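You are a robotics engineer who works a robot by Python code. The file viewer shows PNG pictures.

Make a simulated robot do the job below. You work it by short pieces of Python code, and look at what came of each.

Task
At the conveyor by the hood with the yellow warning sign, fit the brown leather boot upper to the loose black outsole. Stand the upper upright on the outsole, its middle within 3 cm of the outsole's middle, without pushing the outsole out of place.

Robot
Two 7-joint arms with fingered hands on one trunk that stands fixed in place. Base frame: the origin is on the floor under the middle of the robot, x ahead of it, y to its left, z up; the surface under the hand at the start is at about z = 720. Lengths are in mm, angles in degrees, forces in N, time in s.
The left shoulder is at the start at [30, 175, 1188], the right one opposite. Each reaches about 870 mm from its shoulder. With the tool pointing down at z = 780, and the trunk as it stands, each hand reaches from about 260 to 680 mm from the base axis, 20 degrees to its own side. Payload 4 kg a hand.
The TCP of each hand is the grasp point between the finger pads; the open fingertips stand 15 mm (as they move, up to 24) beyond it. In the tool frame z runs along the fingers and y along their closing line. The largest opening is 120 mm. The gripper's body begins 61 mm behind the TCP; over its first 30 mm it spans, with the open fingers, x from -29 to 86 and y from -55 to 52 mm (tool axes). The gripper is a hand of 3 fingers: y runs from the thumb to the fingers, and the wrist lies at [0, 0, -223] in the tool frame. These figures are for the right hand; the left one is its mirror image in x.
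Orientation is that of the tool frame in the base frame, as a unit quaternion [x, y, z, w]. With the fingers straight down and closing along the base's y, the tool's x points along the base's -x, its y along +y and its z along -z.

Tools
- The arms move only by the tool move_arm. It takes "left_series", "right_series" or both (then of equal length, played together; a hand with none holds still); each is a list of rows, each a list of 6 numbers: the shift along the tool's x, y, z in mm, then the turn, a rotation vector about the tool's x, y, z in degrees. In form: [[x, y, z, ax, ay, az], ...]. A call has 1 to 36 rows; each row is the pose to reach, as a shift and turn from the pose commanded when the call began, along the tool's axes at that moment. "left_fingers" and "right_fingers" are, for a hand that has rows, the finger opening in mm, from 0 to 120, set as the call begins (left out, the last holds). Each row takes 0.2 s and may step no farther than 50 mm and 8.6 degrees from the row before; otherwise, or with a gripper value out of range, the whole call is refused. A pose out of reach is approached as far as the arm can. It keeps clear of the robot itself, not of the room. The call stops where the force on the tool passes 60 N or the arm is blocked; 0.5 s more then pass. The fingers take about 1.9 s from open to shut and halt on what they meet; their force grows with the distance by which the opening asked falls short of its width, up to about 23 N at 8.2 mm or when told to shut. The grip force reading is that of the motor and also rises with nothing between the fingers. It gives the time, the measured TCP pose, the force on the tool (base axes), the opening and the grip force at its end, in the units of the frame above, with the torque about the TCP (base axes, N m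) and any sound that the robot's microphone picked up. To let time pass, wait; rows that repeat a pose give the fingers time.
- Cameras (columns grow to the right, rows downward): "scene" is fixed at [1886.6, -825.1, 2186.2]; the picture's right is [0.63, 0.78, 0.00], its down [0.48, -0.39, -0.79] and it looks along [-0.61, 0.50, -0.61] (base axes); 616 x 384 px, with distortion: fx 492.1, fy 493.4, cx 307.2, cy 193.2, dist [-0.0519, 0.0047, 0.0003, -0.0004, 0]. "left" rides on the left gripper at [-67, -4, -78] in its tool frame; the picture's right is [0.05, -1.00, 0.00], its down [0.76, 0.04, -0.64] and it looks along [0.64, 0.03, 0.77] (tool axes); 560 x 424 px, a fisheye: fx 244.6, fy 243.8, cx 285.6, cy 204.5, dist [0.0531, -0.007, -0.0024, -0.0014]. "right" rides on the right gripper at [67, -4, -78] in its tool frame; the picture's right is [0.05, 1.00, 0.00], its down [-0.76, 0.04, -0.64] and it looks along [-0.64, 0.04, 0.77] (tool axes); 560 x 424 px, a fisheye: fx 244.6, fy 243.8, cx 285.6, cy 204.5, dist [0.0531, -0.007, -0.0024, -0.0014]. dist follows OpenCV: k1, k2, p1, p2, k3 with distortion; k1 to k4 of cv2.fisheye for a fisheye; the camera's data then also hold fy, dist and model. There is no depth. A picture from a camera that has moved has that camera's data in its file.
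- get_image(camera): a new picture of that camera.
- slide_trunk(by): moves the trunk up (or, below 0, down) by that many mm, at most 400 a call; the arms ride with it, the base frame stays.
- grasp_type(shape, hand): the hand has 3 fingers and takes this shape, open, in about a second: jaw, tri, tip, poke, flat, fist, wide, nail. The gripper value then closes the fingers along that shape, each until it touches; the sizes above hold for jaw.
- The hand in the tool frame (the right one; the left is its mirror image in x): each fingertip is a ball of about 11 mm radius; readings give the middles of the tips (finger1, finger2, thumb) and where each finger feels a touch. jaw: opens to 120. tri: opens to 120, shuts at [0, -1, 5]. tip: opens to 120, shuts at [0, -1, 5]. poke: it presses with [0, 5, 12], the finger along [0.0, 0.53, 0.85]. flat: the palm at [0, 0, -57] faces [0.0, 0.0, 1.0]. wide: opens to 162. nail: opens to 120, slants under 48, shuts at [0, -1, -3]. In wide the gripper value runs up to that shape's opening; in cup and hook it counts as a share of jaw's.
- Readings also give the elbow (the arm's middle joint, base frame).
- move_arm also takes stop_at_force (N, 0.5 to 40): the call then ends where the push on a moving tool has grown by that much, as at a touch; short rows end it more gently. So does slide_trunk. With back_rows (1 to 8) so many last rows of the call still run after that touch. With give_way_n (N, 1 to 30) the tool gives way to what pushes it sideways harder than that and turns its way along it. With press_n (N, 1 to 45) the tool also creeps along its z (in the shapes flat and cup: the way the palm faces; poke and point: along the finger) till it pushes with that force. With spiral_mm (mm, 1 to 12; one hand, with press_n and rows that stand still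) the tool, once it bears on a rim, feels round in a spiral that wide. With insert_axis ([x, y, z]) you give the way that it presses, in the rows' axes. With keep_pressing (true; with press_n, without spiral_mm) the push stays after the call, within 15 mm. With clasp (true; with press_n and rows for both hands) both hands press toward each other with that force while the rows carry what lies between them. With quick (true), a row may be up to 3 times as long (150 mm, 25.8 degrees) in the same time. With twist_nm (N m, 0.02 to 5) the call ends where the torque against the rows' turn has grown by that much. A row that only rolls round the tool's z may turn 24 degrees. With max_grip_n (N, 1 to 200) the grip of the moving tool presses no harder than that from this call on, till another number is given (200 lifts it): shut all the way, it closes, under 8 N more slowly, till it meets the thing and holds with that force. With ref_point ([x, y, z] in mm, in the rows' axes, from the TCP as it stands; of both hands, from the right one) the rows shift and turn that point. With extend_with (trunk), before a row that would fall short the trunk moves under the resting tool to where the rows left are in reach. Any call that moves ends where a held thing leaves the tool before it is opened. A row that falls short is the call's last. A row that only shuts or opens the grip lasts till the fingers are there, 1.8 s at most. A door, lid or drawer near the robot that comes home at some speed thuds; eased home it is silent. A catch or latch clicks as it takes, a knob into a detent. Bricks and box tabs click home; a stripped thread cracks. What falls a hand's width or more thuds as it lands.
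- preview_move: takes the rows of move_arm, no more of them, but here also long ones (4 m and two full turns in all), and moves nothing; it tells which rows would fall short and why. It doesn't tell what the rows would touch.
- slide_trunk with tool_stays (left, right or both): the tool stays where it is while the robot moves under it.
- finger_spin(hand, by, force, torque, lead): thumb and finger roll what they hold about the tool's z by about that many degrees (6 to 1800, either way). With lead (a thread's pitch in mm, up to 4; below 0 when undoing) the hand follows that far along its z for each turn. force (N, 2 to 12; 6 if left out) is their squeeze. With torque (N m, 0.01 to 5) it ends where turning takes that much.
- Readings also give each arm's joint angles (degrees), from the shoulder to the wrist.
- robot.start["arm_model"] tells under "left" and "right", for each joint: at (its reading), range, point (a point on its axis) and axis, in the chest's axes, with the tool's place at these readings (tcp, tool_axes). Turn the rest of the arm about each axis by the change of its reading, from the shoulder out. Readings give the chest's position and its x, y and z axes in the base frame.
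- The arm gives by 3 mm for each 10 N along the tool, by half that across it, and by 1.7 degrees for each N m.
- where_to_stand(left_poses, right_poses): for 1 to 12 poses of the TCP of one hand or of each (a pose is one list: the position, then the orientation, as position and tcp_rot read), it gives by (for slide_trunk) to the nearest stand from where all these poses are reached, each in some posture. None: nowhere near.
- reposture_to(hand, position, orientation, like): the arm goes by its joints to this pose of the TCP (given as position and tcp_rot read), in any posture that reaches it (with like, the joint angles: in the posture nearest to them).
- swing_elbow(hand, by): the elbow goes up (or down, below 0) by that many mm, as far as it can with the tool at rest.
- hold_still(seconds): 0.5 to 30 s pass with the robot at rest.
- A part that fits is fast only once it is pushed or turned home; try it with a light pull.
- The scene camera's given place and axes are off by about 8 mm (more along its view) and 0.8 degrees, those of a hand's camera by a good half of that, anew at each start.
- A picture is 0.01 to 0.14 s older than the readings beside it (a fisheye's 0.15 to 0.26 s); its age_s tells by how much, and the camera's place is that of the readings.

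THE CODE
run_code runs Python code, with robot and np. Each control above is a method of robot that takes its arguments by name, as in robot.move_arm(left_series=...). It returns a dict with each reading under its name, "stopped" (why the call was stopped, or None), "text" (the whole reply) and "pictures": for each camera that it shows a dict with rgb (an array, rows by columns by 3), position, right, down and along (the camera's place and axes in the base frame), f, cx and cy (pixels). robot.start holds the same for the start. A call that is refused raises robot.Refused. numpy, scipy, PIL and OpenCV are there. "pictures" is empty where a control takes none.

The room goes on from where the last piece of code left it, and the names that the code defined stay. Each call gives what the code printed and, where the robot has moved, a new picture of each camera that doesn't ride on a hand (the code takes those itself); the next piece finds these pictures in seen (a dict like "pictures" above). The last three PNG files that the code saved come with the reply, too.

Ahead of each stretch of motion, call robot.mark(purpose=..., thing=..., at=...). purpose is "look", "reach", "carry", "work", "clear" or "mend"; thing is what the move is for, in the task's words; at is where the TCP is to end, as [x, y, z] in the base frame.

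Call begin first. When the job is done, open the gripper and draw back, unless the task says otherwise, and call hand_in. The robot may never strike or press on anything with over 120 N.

Request:
begin()

```text
The code runs in /workdir/runs/start0.
clock: 0.0
left_position: [317.0, 317.3, 1005.6]
left_tcp_rot: [0.0, 1.0, 0.0, 0.001]
left_contact_force: [1.3, -0.4, -0.4]
left_torque: [0.0, 0.0, -0.01]
left_opening: 120.2
left_finger_force: 0.0
left_shape: jaw
left_fingertips: [[-14.8, 71.0, 5.2], [14.7, 70.8, 5.0], [-0.3, -71.8, 2.9]]
left_joint angles: [16.4, 12.3, -6.7, 133.1, -34.2, 31.2, 96.1]
left_elbow: [128.7, 318.6, 1474.0]
right_position: [554.3, -55.7, 1017.6]
right_tcp_rot: [0.0, 1.0, 0.0, 0.0]
right_contact_force: [0.6, 0.0, 0.4]
right_torque: [-0.01, -0.03, 0.0]
right_opening: 120.0
right_finger_force: 0.1
right_shape: jaw
right_fingertips: [[15.2, 69.8, 5.0], [-15.4, 70.3, 5.2], [0.6, -71.3, 2.9]]
right_joint angles: [-12.7, 51.3, 2.0, 79.3, -25.2, 57.1, -60.8]
right_elbow: [305.0, -177.1, 1377.8]
trunk travel left (down, up): [-250.0, 290.0]
chest position: [0.4, -0.1, 1188.1]
chest axes: [[1.0, 0.0004, -0.0004], [-0.0004, 1.0, 0.0], [0.0004, 0.0, 1.0]]
at 0 s; pictures: scene
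```

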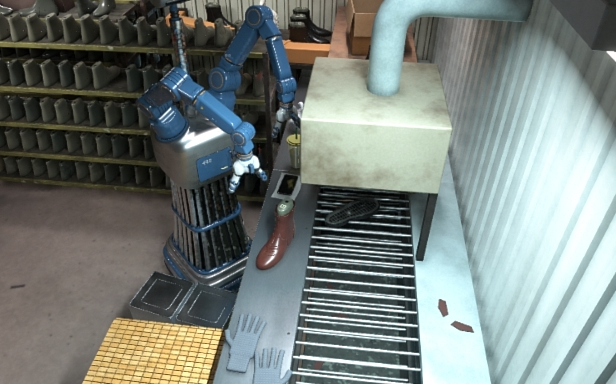

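```python
from PIL import Image
import numpy as np, cv2
print(robot.start.keys())
p=robot.start['pictures']['scene']
print({k:v for k,v in p.items() if k!='rgb'})
im=Image.fromarray(p['rgb'])
im.crop((220,140,440,300)).resize((1320,960),Image.BICUBIC).save('s0.png')
R=robot.get_image(camera='right'); L=robot.get_image(camera='left')
pr=R['pictures']['right']; pl=L['pictures']['left']
print({k:v for k,v in pr.items() if k!='rgb'})
print({k:v for k,v in pl.items() if k!='rgb'})
Image.fromarray(pr['rgb']).resize((1120,848),Image.BICUBIC).save('r0.png')
Image.fromarray(pl['rgb']).resize((1120,848),Image.BICUBIC).save('l0.png')
print(robot.start['arm_model'])
```

```text
dict_keys(['stopped', 'text', 'clock', 'left_position', 'left_tcp_rot', 'left_contact_force', 'left_torque', 'left_opening', 'left_finger_force', 'left_shape', 'left_fingertips', 'left_joint angles', 'left_elbow', 'right_position', 'right_tcp_rot', 'right_contact_force', 'right_torque', 'right_opening', 'right_finger_force', 'right_shape', 'right_fingertips', 'right_joint angles', 'right_elbow', 'trunk travel left (down, up)', 'chest position', 'chest axes', 'pictures', 'arm_model'])
{'position': array([1886.6, -825.1, 2186.2]), 'right': array([0.6301, 0.7765, 0.    ]), 'down': array([ 0.4775, -0.3874, -0.7886]), 'along': array([-0.6124,  0.4969, -0.6149]), 'f': 492.1, 'cx': 307.2, 'cy': 193.2, 'fy': 493.4, 'dist': array([-0.0519,  0.0047,  0.0003, -0.0004,  0.    ]), 'model': 'radial', 'age_s': 0.081}
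{'position': array([ 486.6,  -59.8, 1095.3]), 'right': array([-0.0551,  0.9985, -0.001 ]), 'down': array([0.764 , 0.0428, 0.6437]), 'along': array([ 0.6428,  0.0346, -0.7653]), 'f': 244.6, 'cx': 285.6, 'cy': 204.5, 'fy': 243.8, 'dist': array([ 0.0531, -0.007 , -0.0024, -0.0014]), 'model': 'fisheye', 'age_s': 0.17}
{'position': array([ 384.7,  311.8, 1083.5]), 'right': array([-0.0544, -0.9985,  0.0024]), 'down': array([-0.7641,  0.0433,  0.6436]), 'along': array([-0.6427,  0.0332, -0.7654]), 'f': 244.6, 'cx': 285.6, 'cy': 204.5, 'fy': 243.8, 'dist': array([ 0.0531, -0.007 , -0.0024, -0.0014]), 'model': 'fisheye', 'age_s': 0.198}
{'left': {'at': [16.35, 12.34, -6.71, 133.07, -34.16, 31.2, 96.13], 'range': [[-129.0, 129.0], [-84.0, 118.0], [-147.0, 147.0], [2.0, 147.0], [-164.0, 164.0], [-115.0, 115.0], [-172.0, 172.0]], 'point': [[29.6, 120.1, -150.1], [29.6, 175.0, 0.2], [50.0, 214.0, 89.8], [130.0, 315.6, 286.9], [208.2, 327.5, 218.3], [316.1, 315.8, 39.8], [316.2, 315.7, -30.2]], 'axis': [[-0.0004, 0.3429, 0.9394], [-0.2814, 0.9014, -0.3291], [-0.2048, -0.3915, -0.8971], [-0.389, 0.8736, -0.2924], [-0.5163, 0.0561, 0.8546], [0.1065, 0.9943, -0.0009], [-0.0014, 0.0011, 1.0]], 'slides': [False, False, False, False, False, False, False], 'tcp': [316.4, 315.6, -182.8], 'tool_axes': [[-1.0, -0.0003, -0.0014], [-0.0003, 1.0, -0.0011], [0.0014, -0.0011, -1.0]]}, 'right': {'at': [-12.66, 51.29, 1.99, 79.35, -25.24, 57.11, -60.75], 'range': [[-129.0, 129.0], [-84.0, 118.0], [-147.0, 147.0], [2.0, 147.0], [-164.0, 164.0], [-115.0, 115.0], [-172.0, 172.0]], 'point': [[29.6, -120.2, -150.1], [29.6, -175.1, 0.2], [105.5, -180.4, 64.7], [304.5, -177.5, 191.1], [399.5, -141.9, 165.1], [552.6, -56.2, 51.7], [552.6, -56.2, -18.3]], 'axis': [[0.0004, 0.3429, -0.9394], [-0.2193, 0.9165, 0.3345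], [0.7611, -0.0538, 0.6464], [-0.2404, 0.9022, 0.3581], [0.7327, 0.4106, -0.5427], [-0.4889, 0.8723, -0.0001], [0.0005, 0.0001, -1.0]], 'slides': [False, False, False, False, False, False, False], 'tcp': [552.7, -56.1, -170.9], 'tool_axes': [[-1.0, -0.0004, -0.0005], [-0.0004, 1.0, 0.0001], [0.0005, 0.0001, -1.0]]}}
at 0 s; pictures: s0.png, r0.png, l0.png
```

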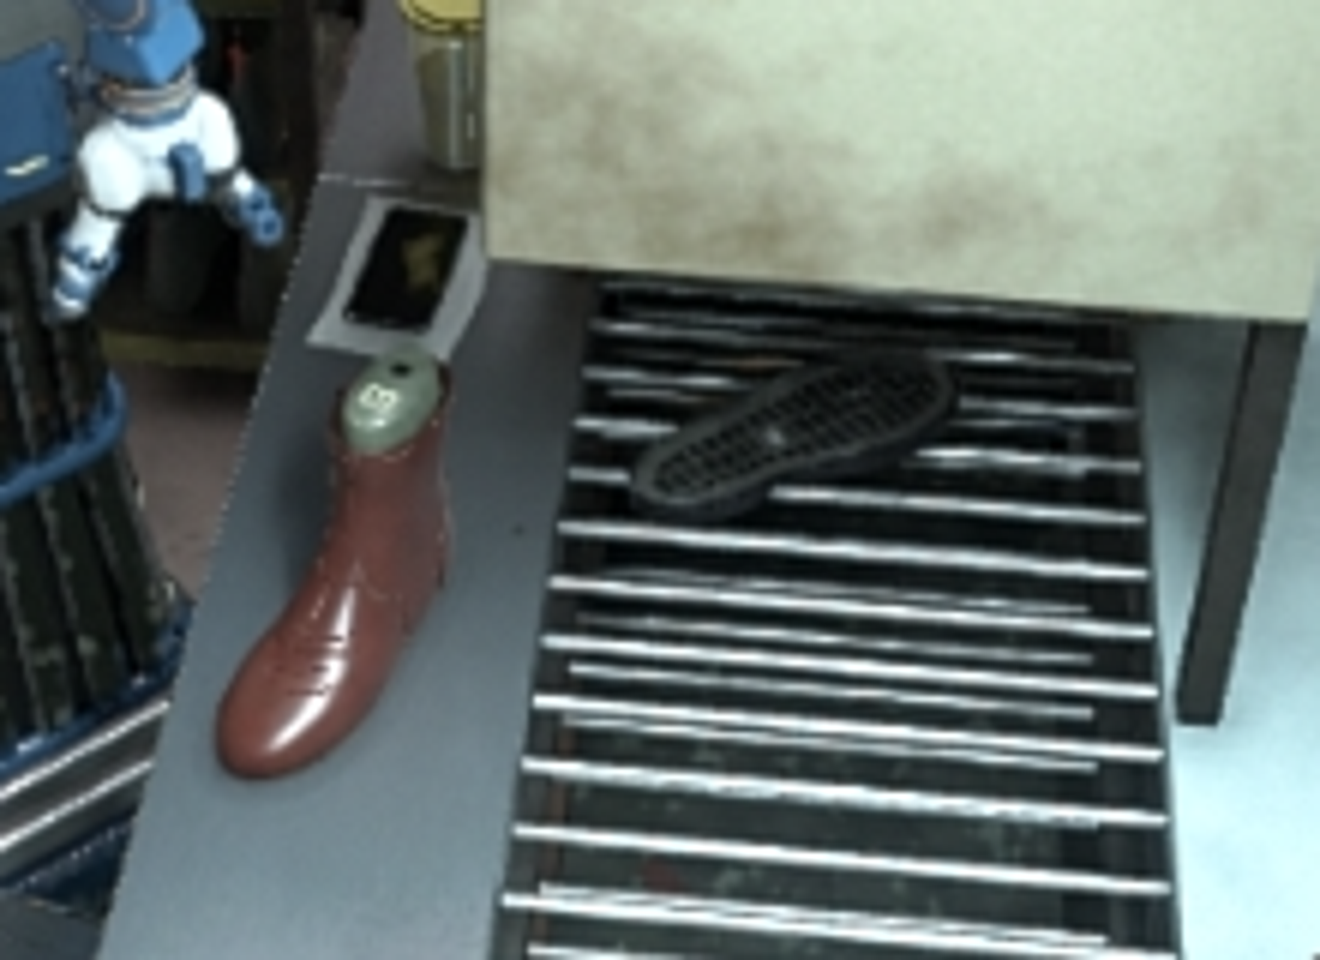

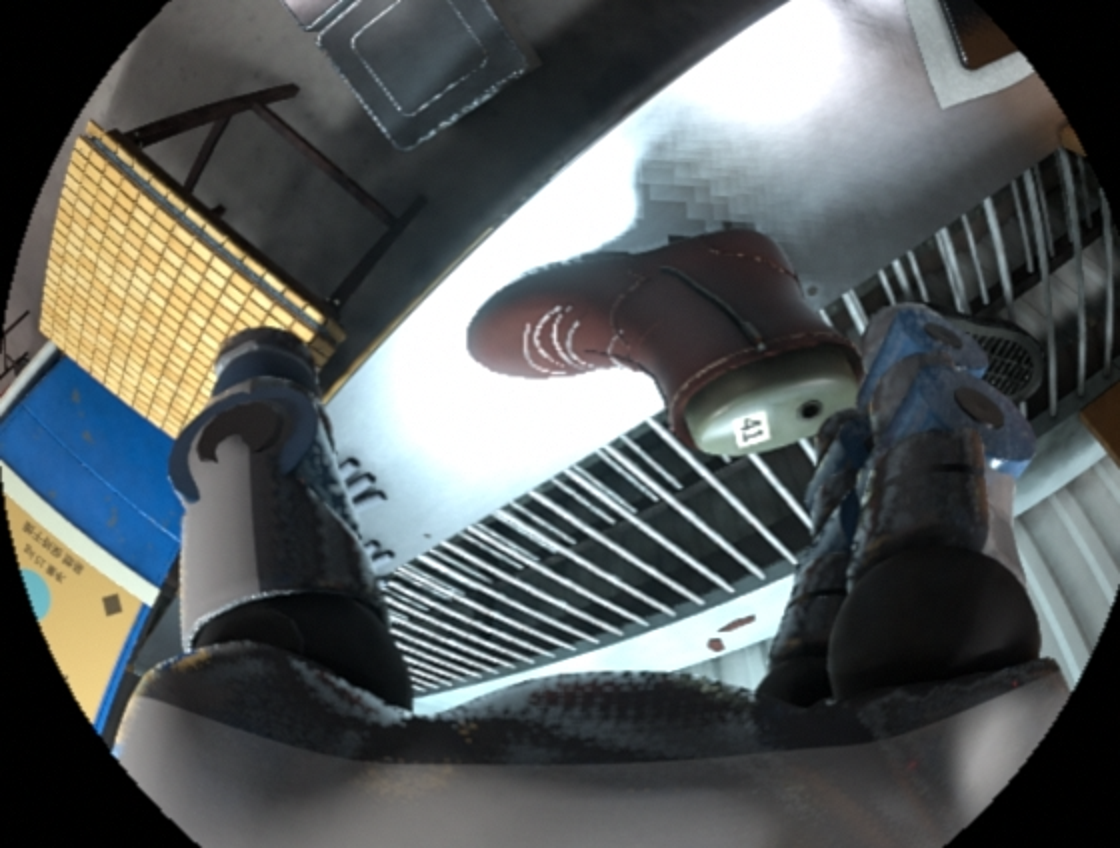

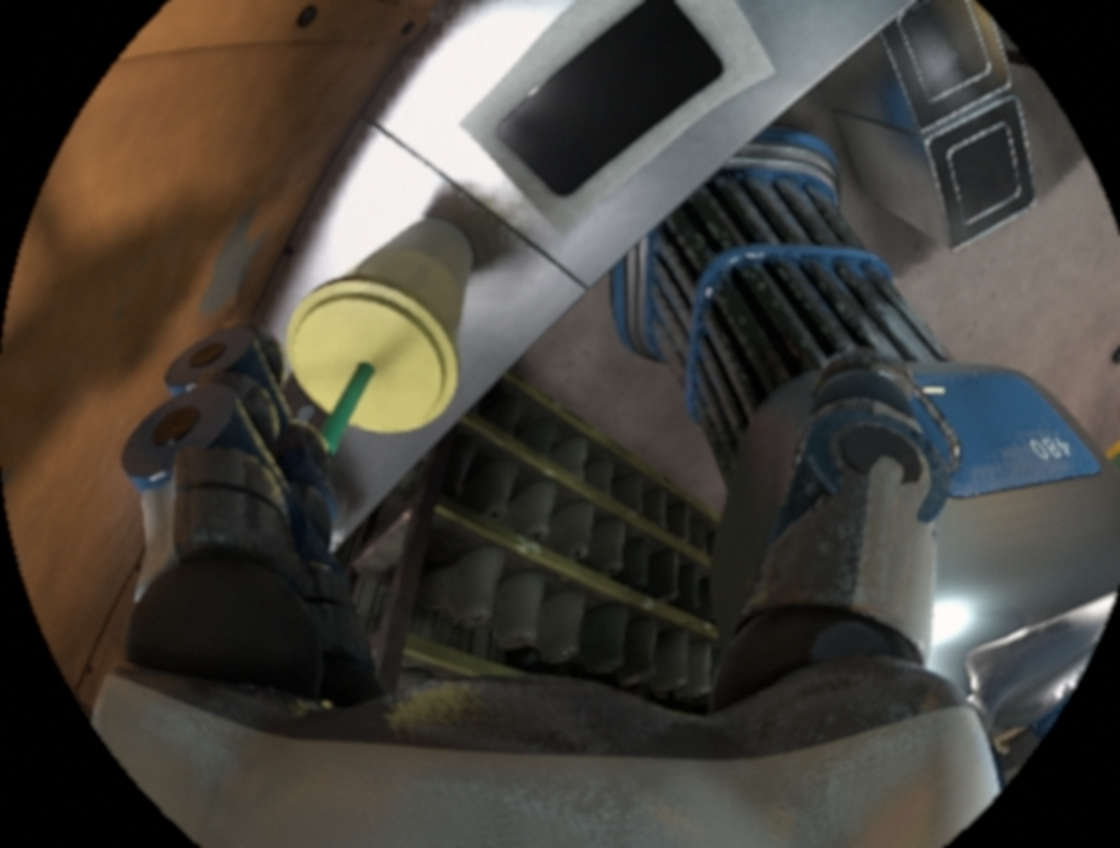

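```python
from scipy.spatial.transform import Rotation as Rot
def K(p): return np.array([[p['f'],0,p['cx']],[0,p['fy'],p['cy']],[0,0,1.]])
def Rm(p): return np.array([p['right'],p['down'],p['along']]).T
def ray(p,u,v):
    pt=np.array([[[u,v]]],float)
    if p['model']=='fisheye': n=cv2.fisheye.undistortPoints(pt,K(p),np.array(p['dist'],float))[0,0]
    else: n=cv2.undistortPoints(pt,K(p),np.array(p['dist'],float))[0,0]
    d=Rm(p)@np.array([n[0],n[1],1]); return np.array(p['position'],float),d/np.linalg.norm(d)
def onz(p,u,v,z):
    o,d=ray(p,u,v); return o+d*(z-o[2])/d[2]
def proj(p,P):
    P=np.atleast_2d(np.array(P,float)); c=(P-p['position'])@Rm(p)
    if p['model']=='fisheye':
        r=np.hypot(c[:,0],c[:,1]); th=np.arctan2(r,c[:,2]); k=p['dist']
        td=th*(1+k[0]*th**2+k[1]*th**4+k[2]*th**6+k[3]*th**8)
        return np.c_[p['f']*td*c[:,0]/r+p['cx'],p['fy']*td*c[:,1]/r+p['cy']]
    return cv2.projectPoints(c,np.zeros(3),np.zeros(3),K(p),np.array(p['dist'],float))[0][:,0]
def tri(*obs):
    A=np.zeros((3,3));b=np.zeros(3);rs=[ray(*o) for o in obs]
    for o,d in rs:
        M=np.eye(3)-np.outer(d,d);A+=M;b+=M@o
    P=np.linalg.solve(A,b)
    return P.round(1),[round(float(np.linalg.norm(np.cross(P-o,d))),1) for o,d in rs]
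ps=robot.start['pictures']['scene']
S=lambda x,y:(ps,220+(x+.5)/6-.5,140+(y+.5)/6-.5)
Rr=lambda x,y:(pr,(x+.5)/2-.5,(y+.5)/2-.5)
Ll=lambda x,y:(pl,(x+.5)/2-.5,(y+.5)/2-.5)
print('hole',tri(S(400,370),Rr(811,409)))
print('label',tri(S(377,400),Rr(751,429)))
print('spot',tri(S(518,529),Rr(813,291)))
print('paper corner', tri(S(305,342),Rr(942,108)), tri(S(305,342),Ll(775,72)),tri(Rr(942,108),Ll(775,72)))
print('toe',onz(*S(255,775),730),onz(*Rr(468,335),730))
for z in (720,740,760):
  print(z,'sole',[onz(*S(*q),z).round() for q in [(635,480),(955,380),(790,425)]], onz(*Rr(1040,360),z).round())
im=Image.fromarray(ps['rgb']); im.resize((1848,1152),Image.BICUBIC).save('s0.png')
Image.fromarray(pr['rgb']).crop((220,90,560,260)).resize((1700,850),Image.BICUBIC).save('r0.png')
```

```text
hole (array([627. ,  77.9, 926.8]), [12.0, 12.0])
label (array([641.2,  47.7, 927.2]), [11.0, 11.0])
spot (array([643.4, 165. , 745.4]), [12.8, 12.8])
paper corner (array([473.4, 120.4, 856.2]), [8.4, 8.4]) (array([378.2, 181.1, 757.4]), [3.2, 3.2]) (array([424.2, 193.6, 777.1]), [43.5, 43.5])
toe [ 705.07948028 -100.36980046  730.        ] [ 712.73440483 -139.10880195  730.        ]
720 sole [array([629., 302., 720.]), array([698., 576., 720.]), array([656., 437., 720.])] [689. 532. 720.]
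740 sole [array([646., 286., 740.]), array([714., 557., 740.]), array([673., 420., 740.])] [678. 501. 740.]
760 sole [array([663., 271., 760.]), array([730., 537., 760.]), array([689., 402., 760.])] [667. 469. 760.]
at 0 s; pictures: s0.png, r0.png
```

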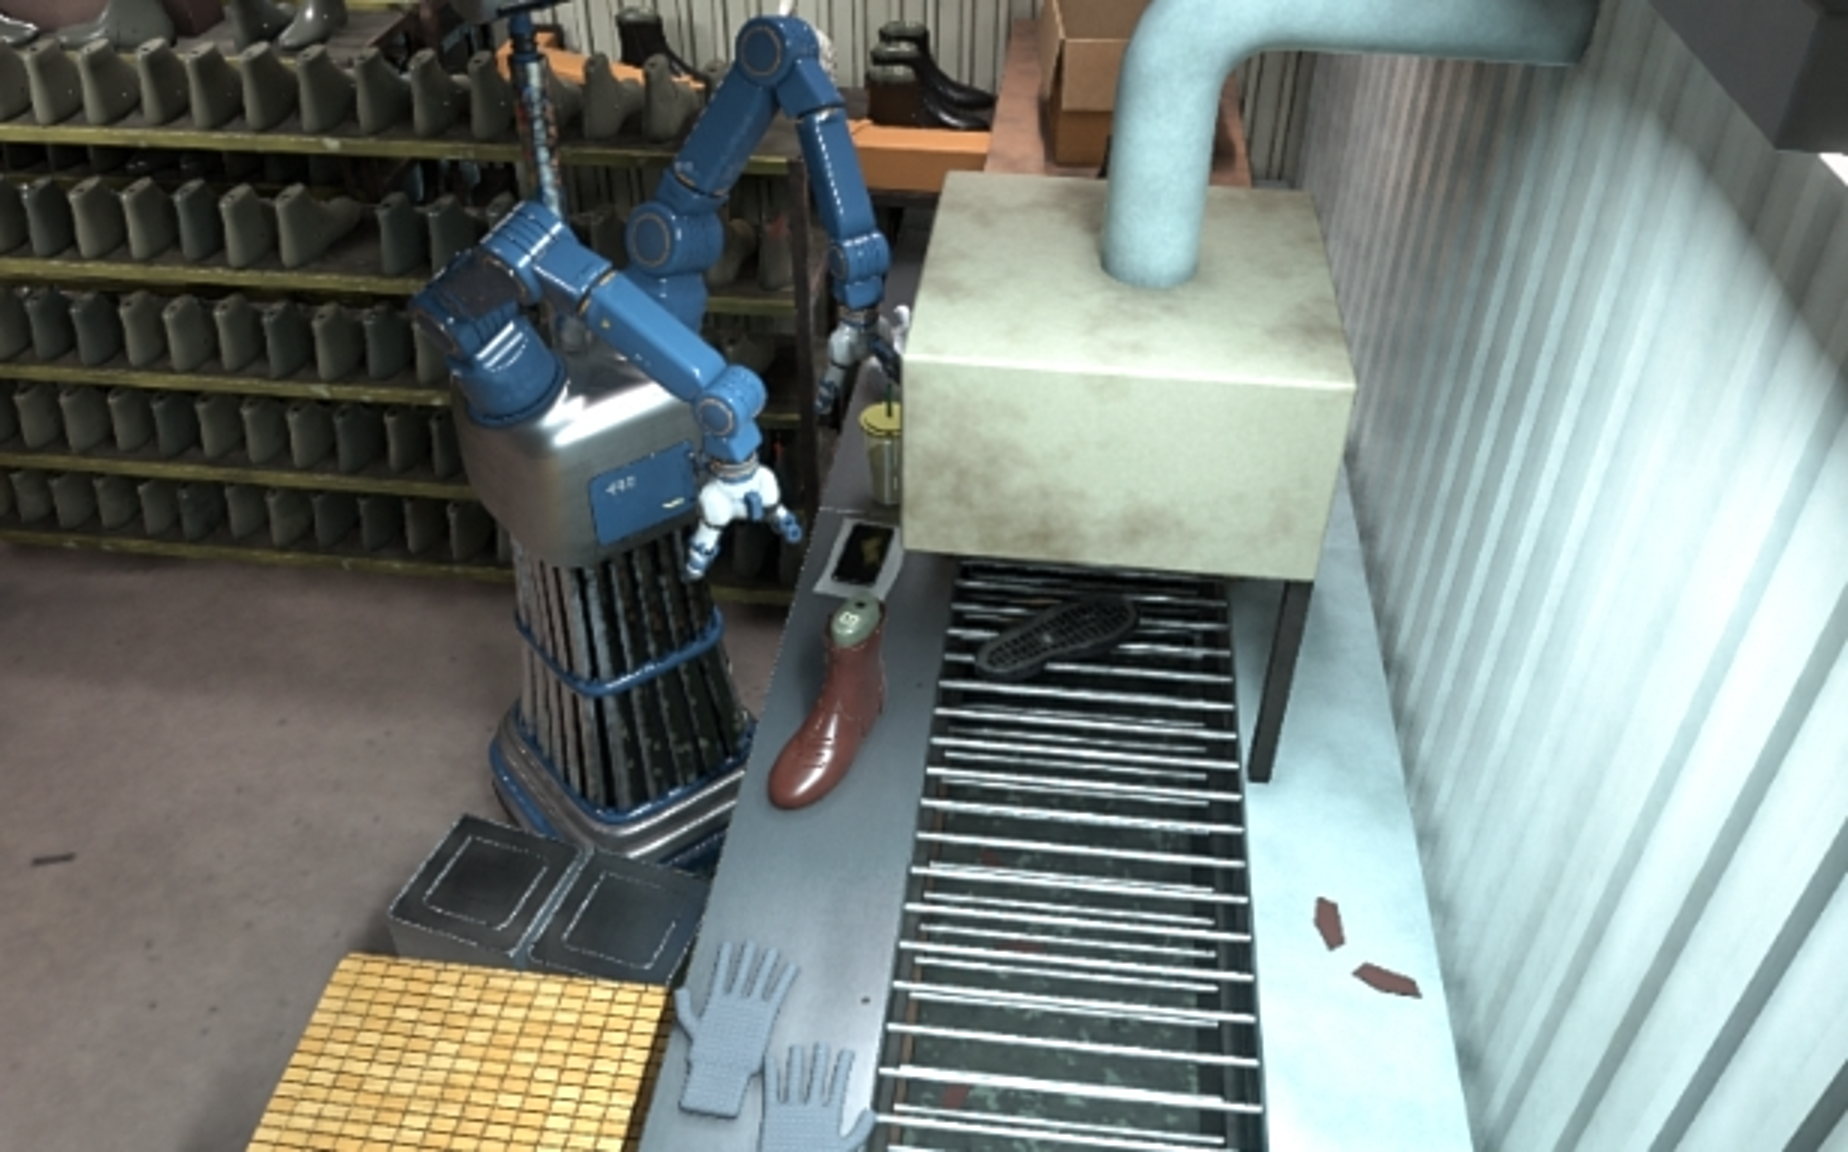

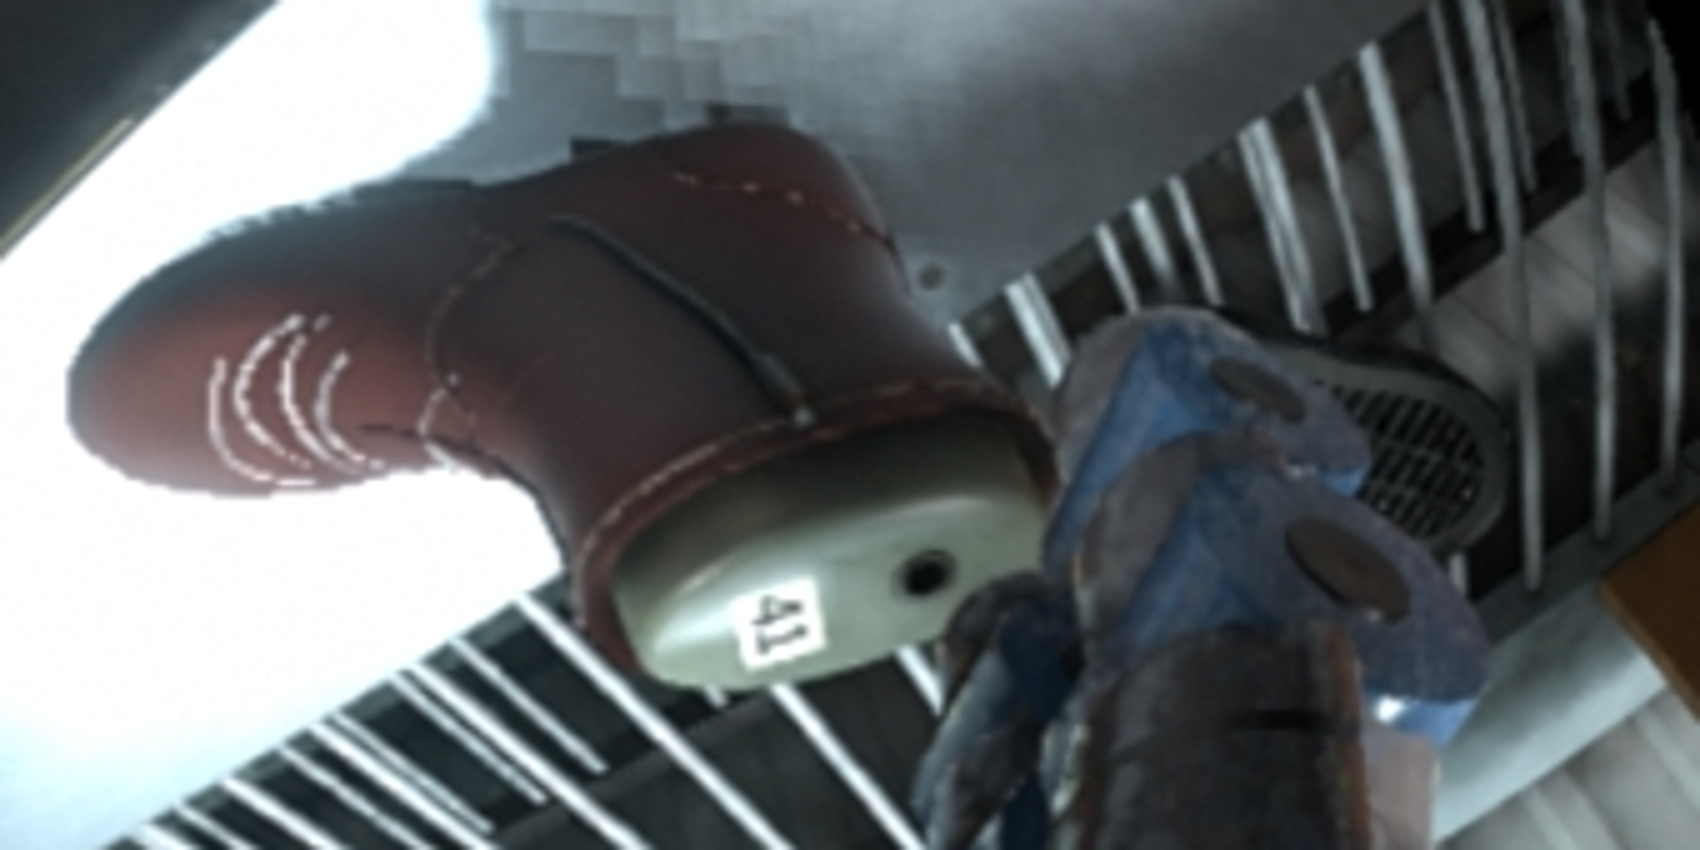

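```python
S3=lambda x,y:(ps,(x+.5)/3-.5,(y+.5)/3-.5)
for n,q in dict(leg=(1260,780),convL0=(875,1150),convL1=(955,565),convR0=(1265,1150),convR1=(1228,590),edge0=(640,1150),edge1=(820,510)).items():
    print(n,onz(*S3(*q),720).round())
leg=onz(*S3(1260,780),720)
for z in (900,950,1000,1050,1100): print(z,proj(ps,[leg[0],leg[1],z])*3+1, onz(*S3(905,548),z).round(), onz(*S3(1312,580),z).round())
for z in (1200,1250,1300,1350): print(z,onz(*S3(903,358),z).round(), onz(*S3(1355,385),z).round(),onz(*S3(948,172),z).round())
def tips(st,h):
    R_=Rot.from_quat(st[h+'_tcp_rot']); return np.array(st[h+'_position'])+R_.apply(np.array(st[h+'_fingertips']))
im=Image.fromarray(ps['rgb']).resize((616*8,384*8),Image.BICUBIC)
from PIL import ImageDraw
d=ImageDraw.Draw(im)
for h in('left','right'):
    for q in proj(ps,tips(robot.start,h)):
        x,y=(q+.5)*8-.5; d.ellipse((x-3,y-3,x+3,y+3),fill='red'); print(h,q)
im.crop((210*8,90*8,330*8,210*8)).save('s0.png')
```

```text
leg [1067.  440.  720.]
convL0 [1173. -313.  720.]
convL1 [428. 427. 720.]
convR0 [1443.   16.  720.]
convR1 [754. 725. 720.]
edge0 [1013. -512.  720.]
edge1 [162. 347. 720.]
900 [[1279.50099587  682.56896641]] [530. 243. 900.] [954. 646. 900.]
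950 [[1285.30747044  653.46466255]] [582. 201. 950.] [990. 588. 950.]
1000 [[1291.28933049  623.3963416 ]] [ 635.  160. 1000.] [1026.  531. 1000.]
1050 [[1297.45373255  592.31952026]] [ 688.  118. 1050.] [1063.  474. 1050.]
1100 [[1303.80815581  560.18725684]] [ 741.   77. 1100.] [1099.  417. 1100.]
1200 [ 510.  258. 1200.] [ 939.  678. 1200.] [  60.  712. 1200.]
1250 [ 580.  203. 1250.] [ 987.  601. 1250.] [ 153.  634. 1250.]
1300 [ 649.  148. 1300.] [1035.  525. 1300.] [ 245.  556. 1300.]
1350 [ 719.   93. 1350.] [1083.  449. 1350.] [ 338.  478. 1350.]
left [299.13194498 133.33635929]
left [295.19196373 130.78280595]
left [272.32692165 141.97047906]
right [257.75225759 182.39428847]
right [262.2540877  185.98597475]
right [229.48408138 197.63641715]
at 0 s; pictures: s0.png
```

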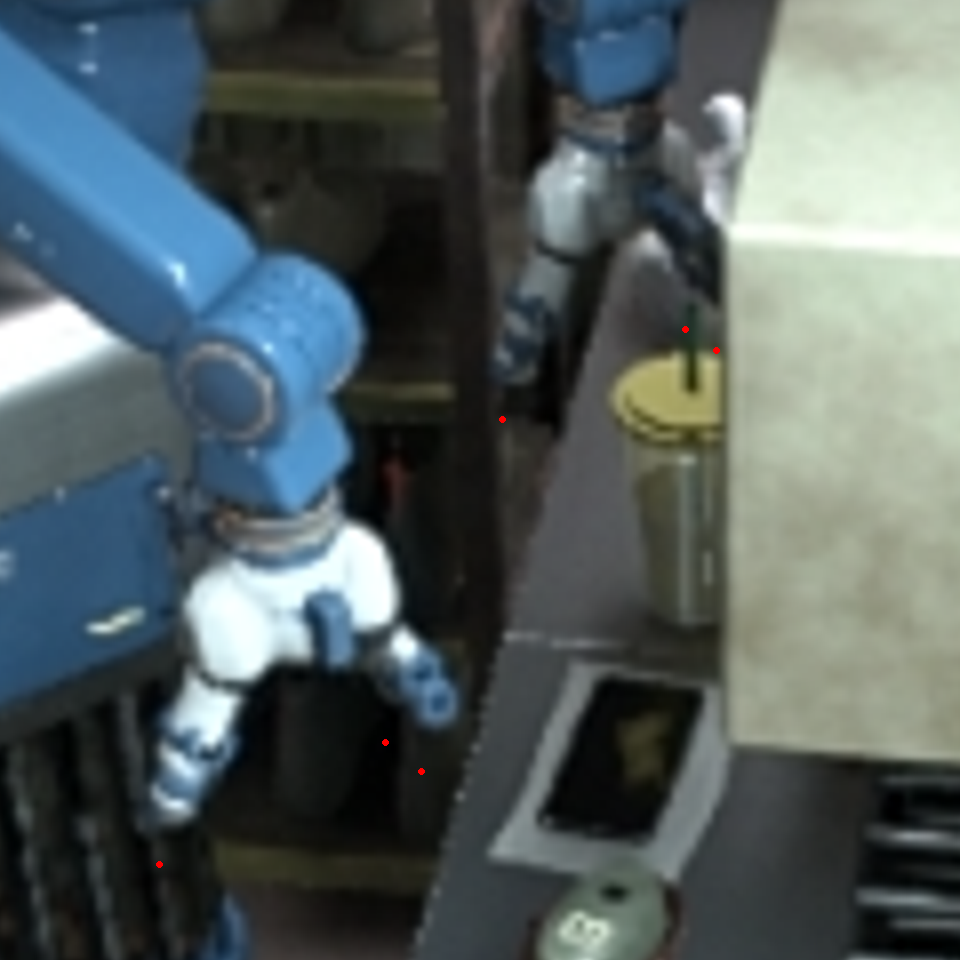

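```python
def crop(p,box,s,name,gamma=1.0,marks=None,grid=0):
    a=(255*(p['rgb']/255.)**gamma).astype(np.uint8)
    im=Image.fromarray(a).crop(box).resize(((box[2]-box[0])*s,(box[3]-box[1])*s),Image.BICUBIC)
    d=ImageDraw.Draw(im)
    if marks is not None:
        for q in marks:
            x,y=(q[0]-box[0]+.5)*s-.5,(q[1]-box[1]+.5)*s-.5; d.ellipse((x-2,y-2,x+2,y+2),fill='red')
    im.save(name)
crop(ps,(260,140,330,215),14,'a.png',0.8)
crop(ps,(310,185,395,235),16,'b.png',0.55)
crop(pr,(420,0,560,260),5,'c.png',0.6)
```

```text
at 0 s; pictures: a.png, b.png, c.png
```

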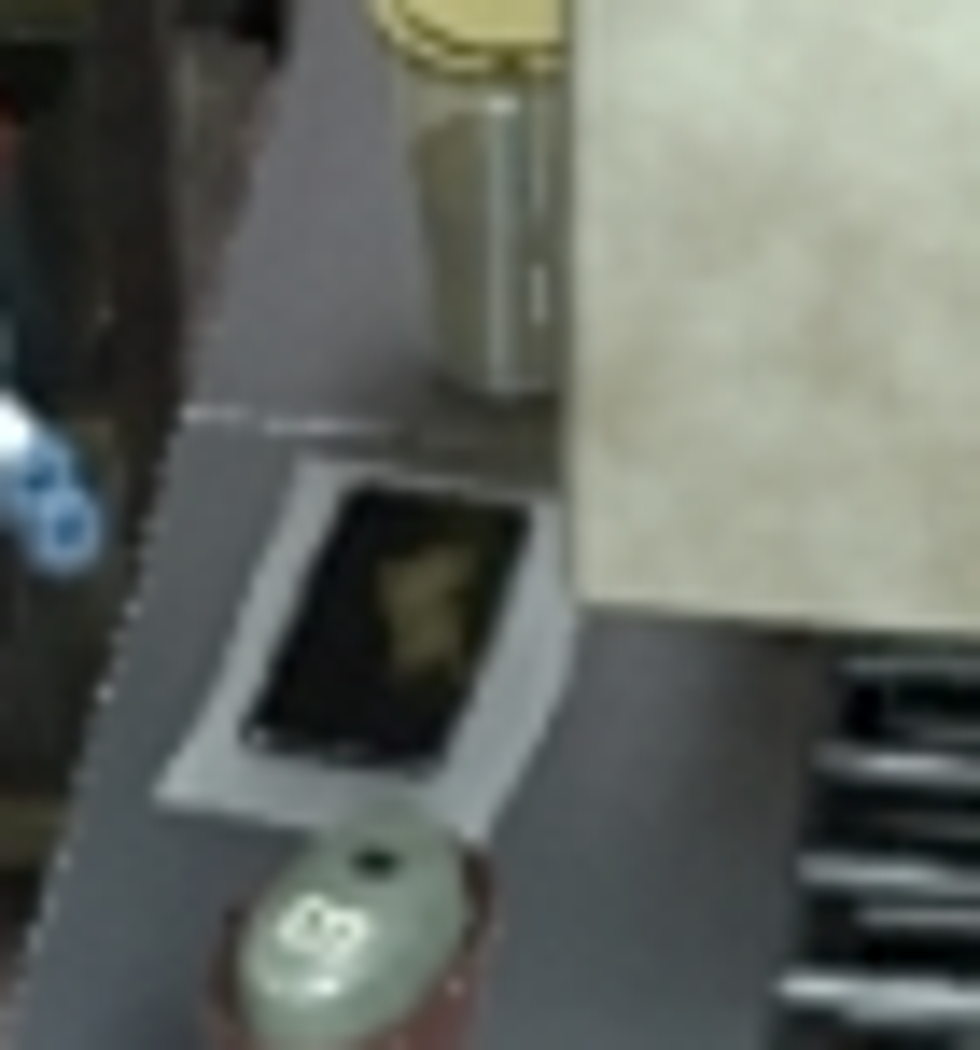

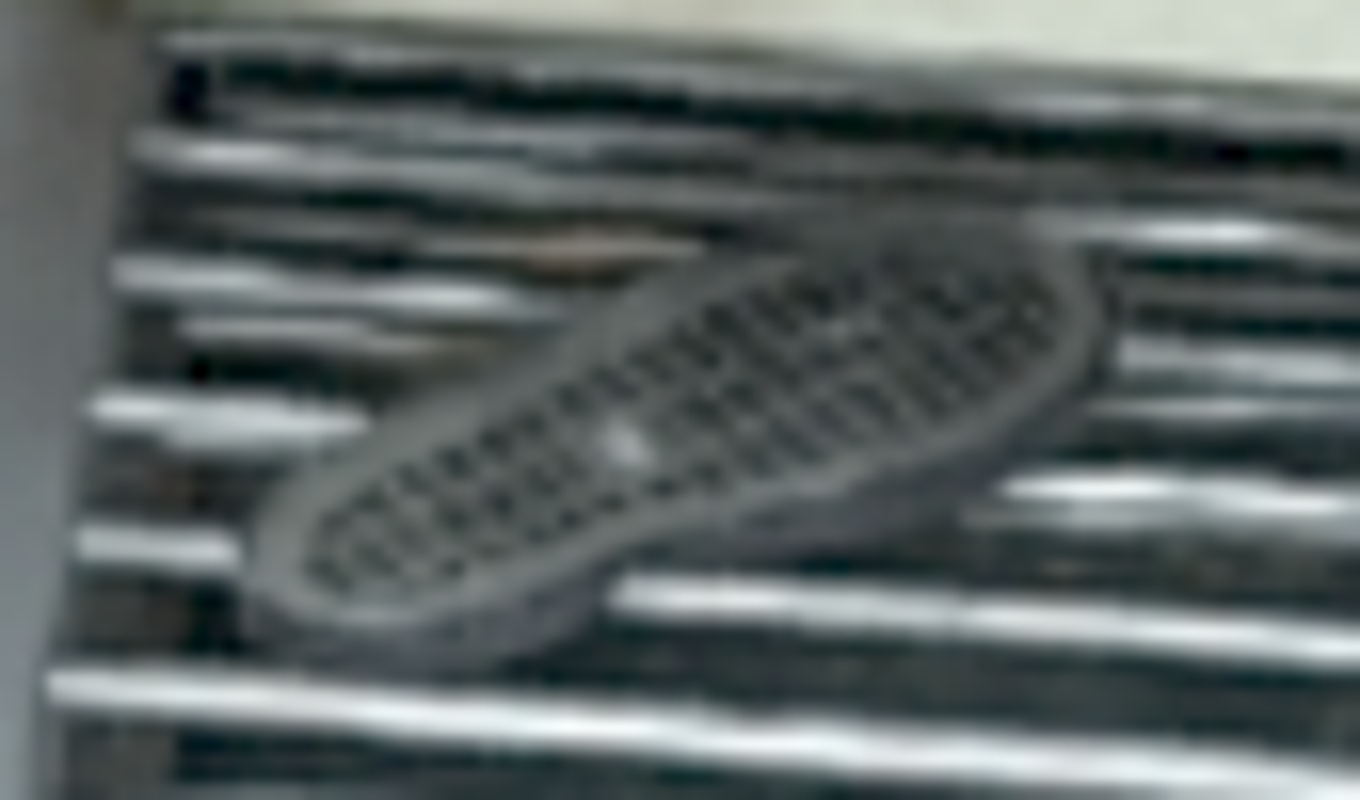

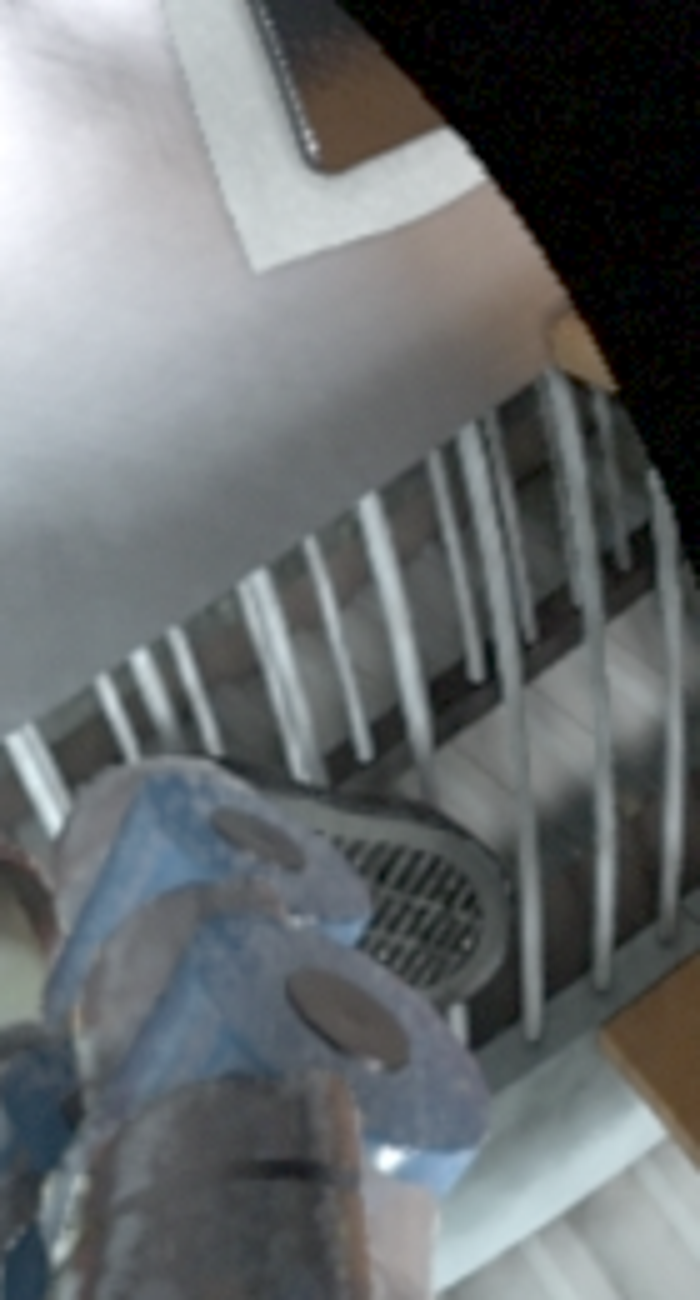

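```python
from scipy.optimize import least_squares
def cp(box,s): return lambda x,y:(box[0]+(x+.5)/s-.5,box[1]+(y+.5)/s-.5)
A=cp((260,140),14); B=cp((310,185),16); C=cp((420,0),5); T8=cp((210,90),8); s3=cp((0,0),3); s6=cp((220,140),6); h2=cp((0,0),2); r5=cp((220,90),5)
pts={
'hole':dict(s=A(374,861),r=r5(926,572)),
'label':dict(s=A(322,928),r=r5(779,623)),
'spot':dict(s=s6(518,529),r=r5(931,276)),
'spot2':dict(s=s3(866,1000),r=h2(428,536)),
'pap1':dict(s=A(153,800),l=h2(776,72)),
'pap2':dict(s=A(483,843),r=C(256,273)),
'pap3':dict(s=A(303,457),l=h2(566,234)),
'seam':dict(s=A(185,411),l=h2(586,288)),
'scrap1':dict(s=s3(1328,922),r=h2(738,624)),
'scrap2':dict(s=s3(1388,980),r=h2(716,645)),
'mat':dict(s=s3(347,955),r=h2(90,123)),
'straw':dict(s=T8(692,388),l=h2(366,370)),
}
known=[(tips(robot.start,'right')[2],T8(173,806)),(tips(robot.start,'right')[1],T8(436,705)),(tips(robot.start,'left')[2],T8(517,362))]
cams0=dict(s=ps,r=pr,l=pl)
def corr(p,x):
    q=dict(p); M=Rm(p); u,_,vt=np.linalg.svd(M); M=u@vt; M=M@Rot.from_rotvec(np.radians(x[3:6])).as_matrix()
    q['position']=np.array(p['position'])+Rm(p)@x[:3]; q['right'],q['down'],q['along']=M.T; return q
names=list(pts)
X0=np.array([tri(*[(cams0[c],*uv) for c,uv in pts[n].items()])[0] for n in names])
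flat=['spot','spot2','pap1','pap2','pap3','seam']
def res(x,show=False):
    cs={c:corr(cams0[c],x[6*i:6*i+6]) for i,c in enumerate('srl')}
    zt=x[18]; X=x[19:].reshape(-1,3); r=[]
    r+=list(x[0:3]/np.array([6,6,10]))+list(x[3:6]/0.6)
    for i in (1,2): r+=list(x[6*i:6*i+3]/3)+list(x[6*i+3:6*i+6]/0.35)
    for n,P in zip(names,X):
        for c,uv in pts[n].items():
            e=proj(cs[c],P)[0]-uv; r+=list(e/0.6)
            if show: print(n,c,e.round(1),P.round(1))
        if n in flat: r.append((P[2]-zt)/1.5)
    for P,uv in known:
        e=proj(cs['s'],P)[0]-uv; r+=list(e/0.7)
        if show: print('tip',e.round(1))
    return np.array(r)
sol=least_squares(res,np.r_[np.zeros(18),720,X0.ravel()],loss='soft_l1')
res(sol.x,True); print(sol.x[:19].round(2))
xs,xr,xl=sol.x[:6],sol.x[6:12],sol.x[12:18]
```

```text
hole s [ 0.1 -0.2] [635.1  73.8 909.3]
hole r [-0.1 -0. ] [635.1  73.8 909.3]
label s [ 0.2 -0.2] [650.4  43.7 910. ]
label r [-0.1 -0. ] [650.4  43.7 910. ]
spot s [-0.1  0. ] [650.  162.8 720.2]
spot r [0. 0.] [650.  162.8 720.2]
spot2 s [-0.2  0.1] [1036.  -226.4  720.3]
spot2 r [0.1 0. ] [1036.  -226.4  720.3]
pap1 s [-0.1  0. ] [378.  166.8 720.4]
pap1 l [-0. -0.] [378.  166.8 720.4]
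pap2 s [-0.2  0.1] [465.5 239.2 720.2]
pap2 r [0.1 0. ] [465.5 239.2 720.2]
pap3 s [-0.2  0.1] [253.5 320.8 720.4]
pap3 l [-0.1 -0. ] [253.5 320.8 720.4]
seam s [0.4 0.1] [205.7 307.  720.3]
seam l [0.1 0.1] [205.7 307.  720.3]
scrap1 s [ 0.1 -0.1] [1304.5  290.1  718.2]
scrap1 r [-0.1 -0.1] [1304.5  290.1  718.2]
scrap2 s [-0.   0.1] [1405.9  278.   716.8]
scrap2 r [0.1 0. ] [1405.9  278.   716.8]
mat s [0.1 0.1] [ 475.4 -667.6  586.9]
mat r [-0.1 -0.1] [ 475.4 -667.6  586.9]
straw s [ 0.3 -0. ] [239.2 432.5 871.2]
straw l [0.1 0. ] [239.2 432.5 871.2]
tip [-0.1 -0.3]
tip [-0.2  0.8]
tip [-0.2 -0.3]
[-1.7900e+00  9.8000e-01 -1.4000e+00 -8.2000e-01 -1.2000e-01 -1.8000e-01
 -5.6000e-01  2.0000e-01  2.7000e-01  8.0000e-02 -1.0000e-01  5.0000e-02
  1.2100e+00  1.2900e+00  8.0000e-01 -1.2000e-01  1.0000e-01 -4.0000e-02
  7.2031e+02]
at 0 s; pictures: none, as the robot has not moved
```

```python
cs=corr(ps,xs); cr=corr(pr,xr); cl=corr(pl,xl)
for n,q in dict(leg=(1260,780),legL=(1250,780),legR=(1270,780),convL0=(875,1150),convL1=(955,565),convR0=(1265,1150),convR1=(1228,590),edge0=(640,1150),edge1=(820,510)).items():
    print(n,onz(cs,*s3(*q),720).round())
for z in (950,1000,1025,1050,1075,1100): print(z, onz(cs,*s3(905,548),z).round(), onz(cs,*s3(1312,580),z).round(), onz(cs,*s3(1297,580),z).round())
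for z in (1250,1300,1325,1350,1375,1400): print(z,onz(cs,*s3(903,358),z).round(), onz(cs,*s3(1355,385),z).round(),onz(cs,*s3(948,172),z).round(),onz(cs,*s3(1308,192),z).round())
print('hood corner',tri((cs,*s3(905,548)),(cr,*C(600,1035))))
def ortho(p,z,x0,x1,y0,y1,s=2,gamma=0.7):
    # up = +x, left = +y
    xsg=np.arange(x1,x0,-1/s); ysg=np.arange(y1,y0,-1/s)
    Y,X=np.meshgrid(ysg,xsg); P=np.c_[X.ravel(),Y.ravel(),np.full(X.size,z)]
    uv=proj(p,P).astype(np.float32)
    a=cv2.remap(p['rgb'],uv[:,0].reshape(X.shape),uv[:,1].reshape(X.shape),cv2.INTER_CUBIC)
    im=Image.fromarray((255*(a/255.)**gamma).astype(np.uint8)); d=ImageDraw.Draw(im)
    for x in range(int(np.ceil(x0/50)*50),int(x1),50):
        d.line((0,(x1-x)*s,12,(x1-x)*s),fill='yellow'); d.text((14,(x1-x)*s-5),str(x),fill='yellow')
        for y in range(int(np.ceil(y0/50)*50),int(y1),50):
            u,v=(y1-y)*s,(x1-x)*s; d.ellipse((u-1,v-1,u+1,v+1),fill='yellow')
    for y in range(int(np.ceil(y0/50)*50),int(y1),50): d.text(((y1-y)*s-8,2),str(y),fill='yellow')
    return im
ortho(cs,740,450,900,-200,650,1.6).save('a.png')
ortho(cr,740,450,900,-200,650,1.6).save('b.png')
```

```text
leg [1091.  406.  720.]
legL [1082.  395.  720.]
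legR [1100.  417.  720.]
convL0 [1195. -334.  720.]
convL1 [467. 385. 720.]
convR0 [1461.   -7.  720.]
convR1 [786. 680. 720.]
edge0 [1037. -532.  720.]
edge1 [210. 303. 720.]
950 [618. 165. 950.] [1015.  548.  950.] [1003.  532.  950.]
1000 [ 669.  125. 1000.] [1051.  492. 1000.] [1038.  477. 1000.]
1025 [ 695.  105. 1025.] [1068.  465. 1025.] [1056.  450. 1025.]
1050 [ 721.   85. 1050.] [1086.  437. 1050.] [1074.  422. 1050.]
1075 [ 746.   65. 1075.] [1104.  409. 1075.] [1092.  395. 1075.]
1100 [ 772.   45. 1100.] [1121.  381. 1100.] [1110.  367. 1100.]
1250 [ 620.  163. 1250.] [1014.  555. 1250.] [ 217.  570. 1250.] [ 613.  954. 1250.]
1300 [ 687.  110. 1300.] [1060.  481. 1300.] [ 306.  495. 1300.] [ 681.  858. 1300.]
1325 [ 721.   84. 1325.] [1084.  444. 1325.] [ 351.  458. 1325.] [ 715.  811. 1325.]
1350 [ 755.   57. 1350.] [1107.  407. 1350.] [ 395.  420. 1350.] [ 749.  763. 1350.]
1375 [ 789.   31. 1375.] [1130.  371. 1375.] [ 440.  383. 1375.] [ 783.  716. 1375.]
1400 [ 823.    4. 1400.] [1154.  334. 1400.] [ 484.  346. 1400.] [ 817.  668. 1400.]
hood corner (array([590.7, 191.6, 949.8]), [23.3, 23.3])
at 0 s; pictures: a.png, b.png
```

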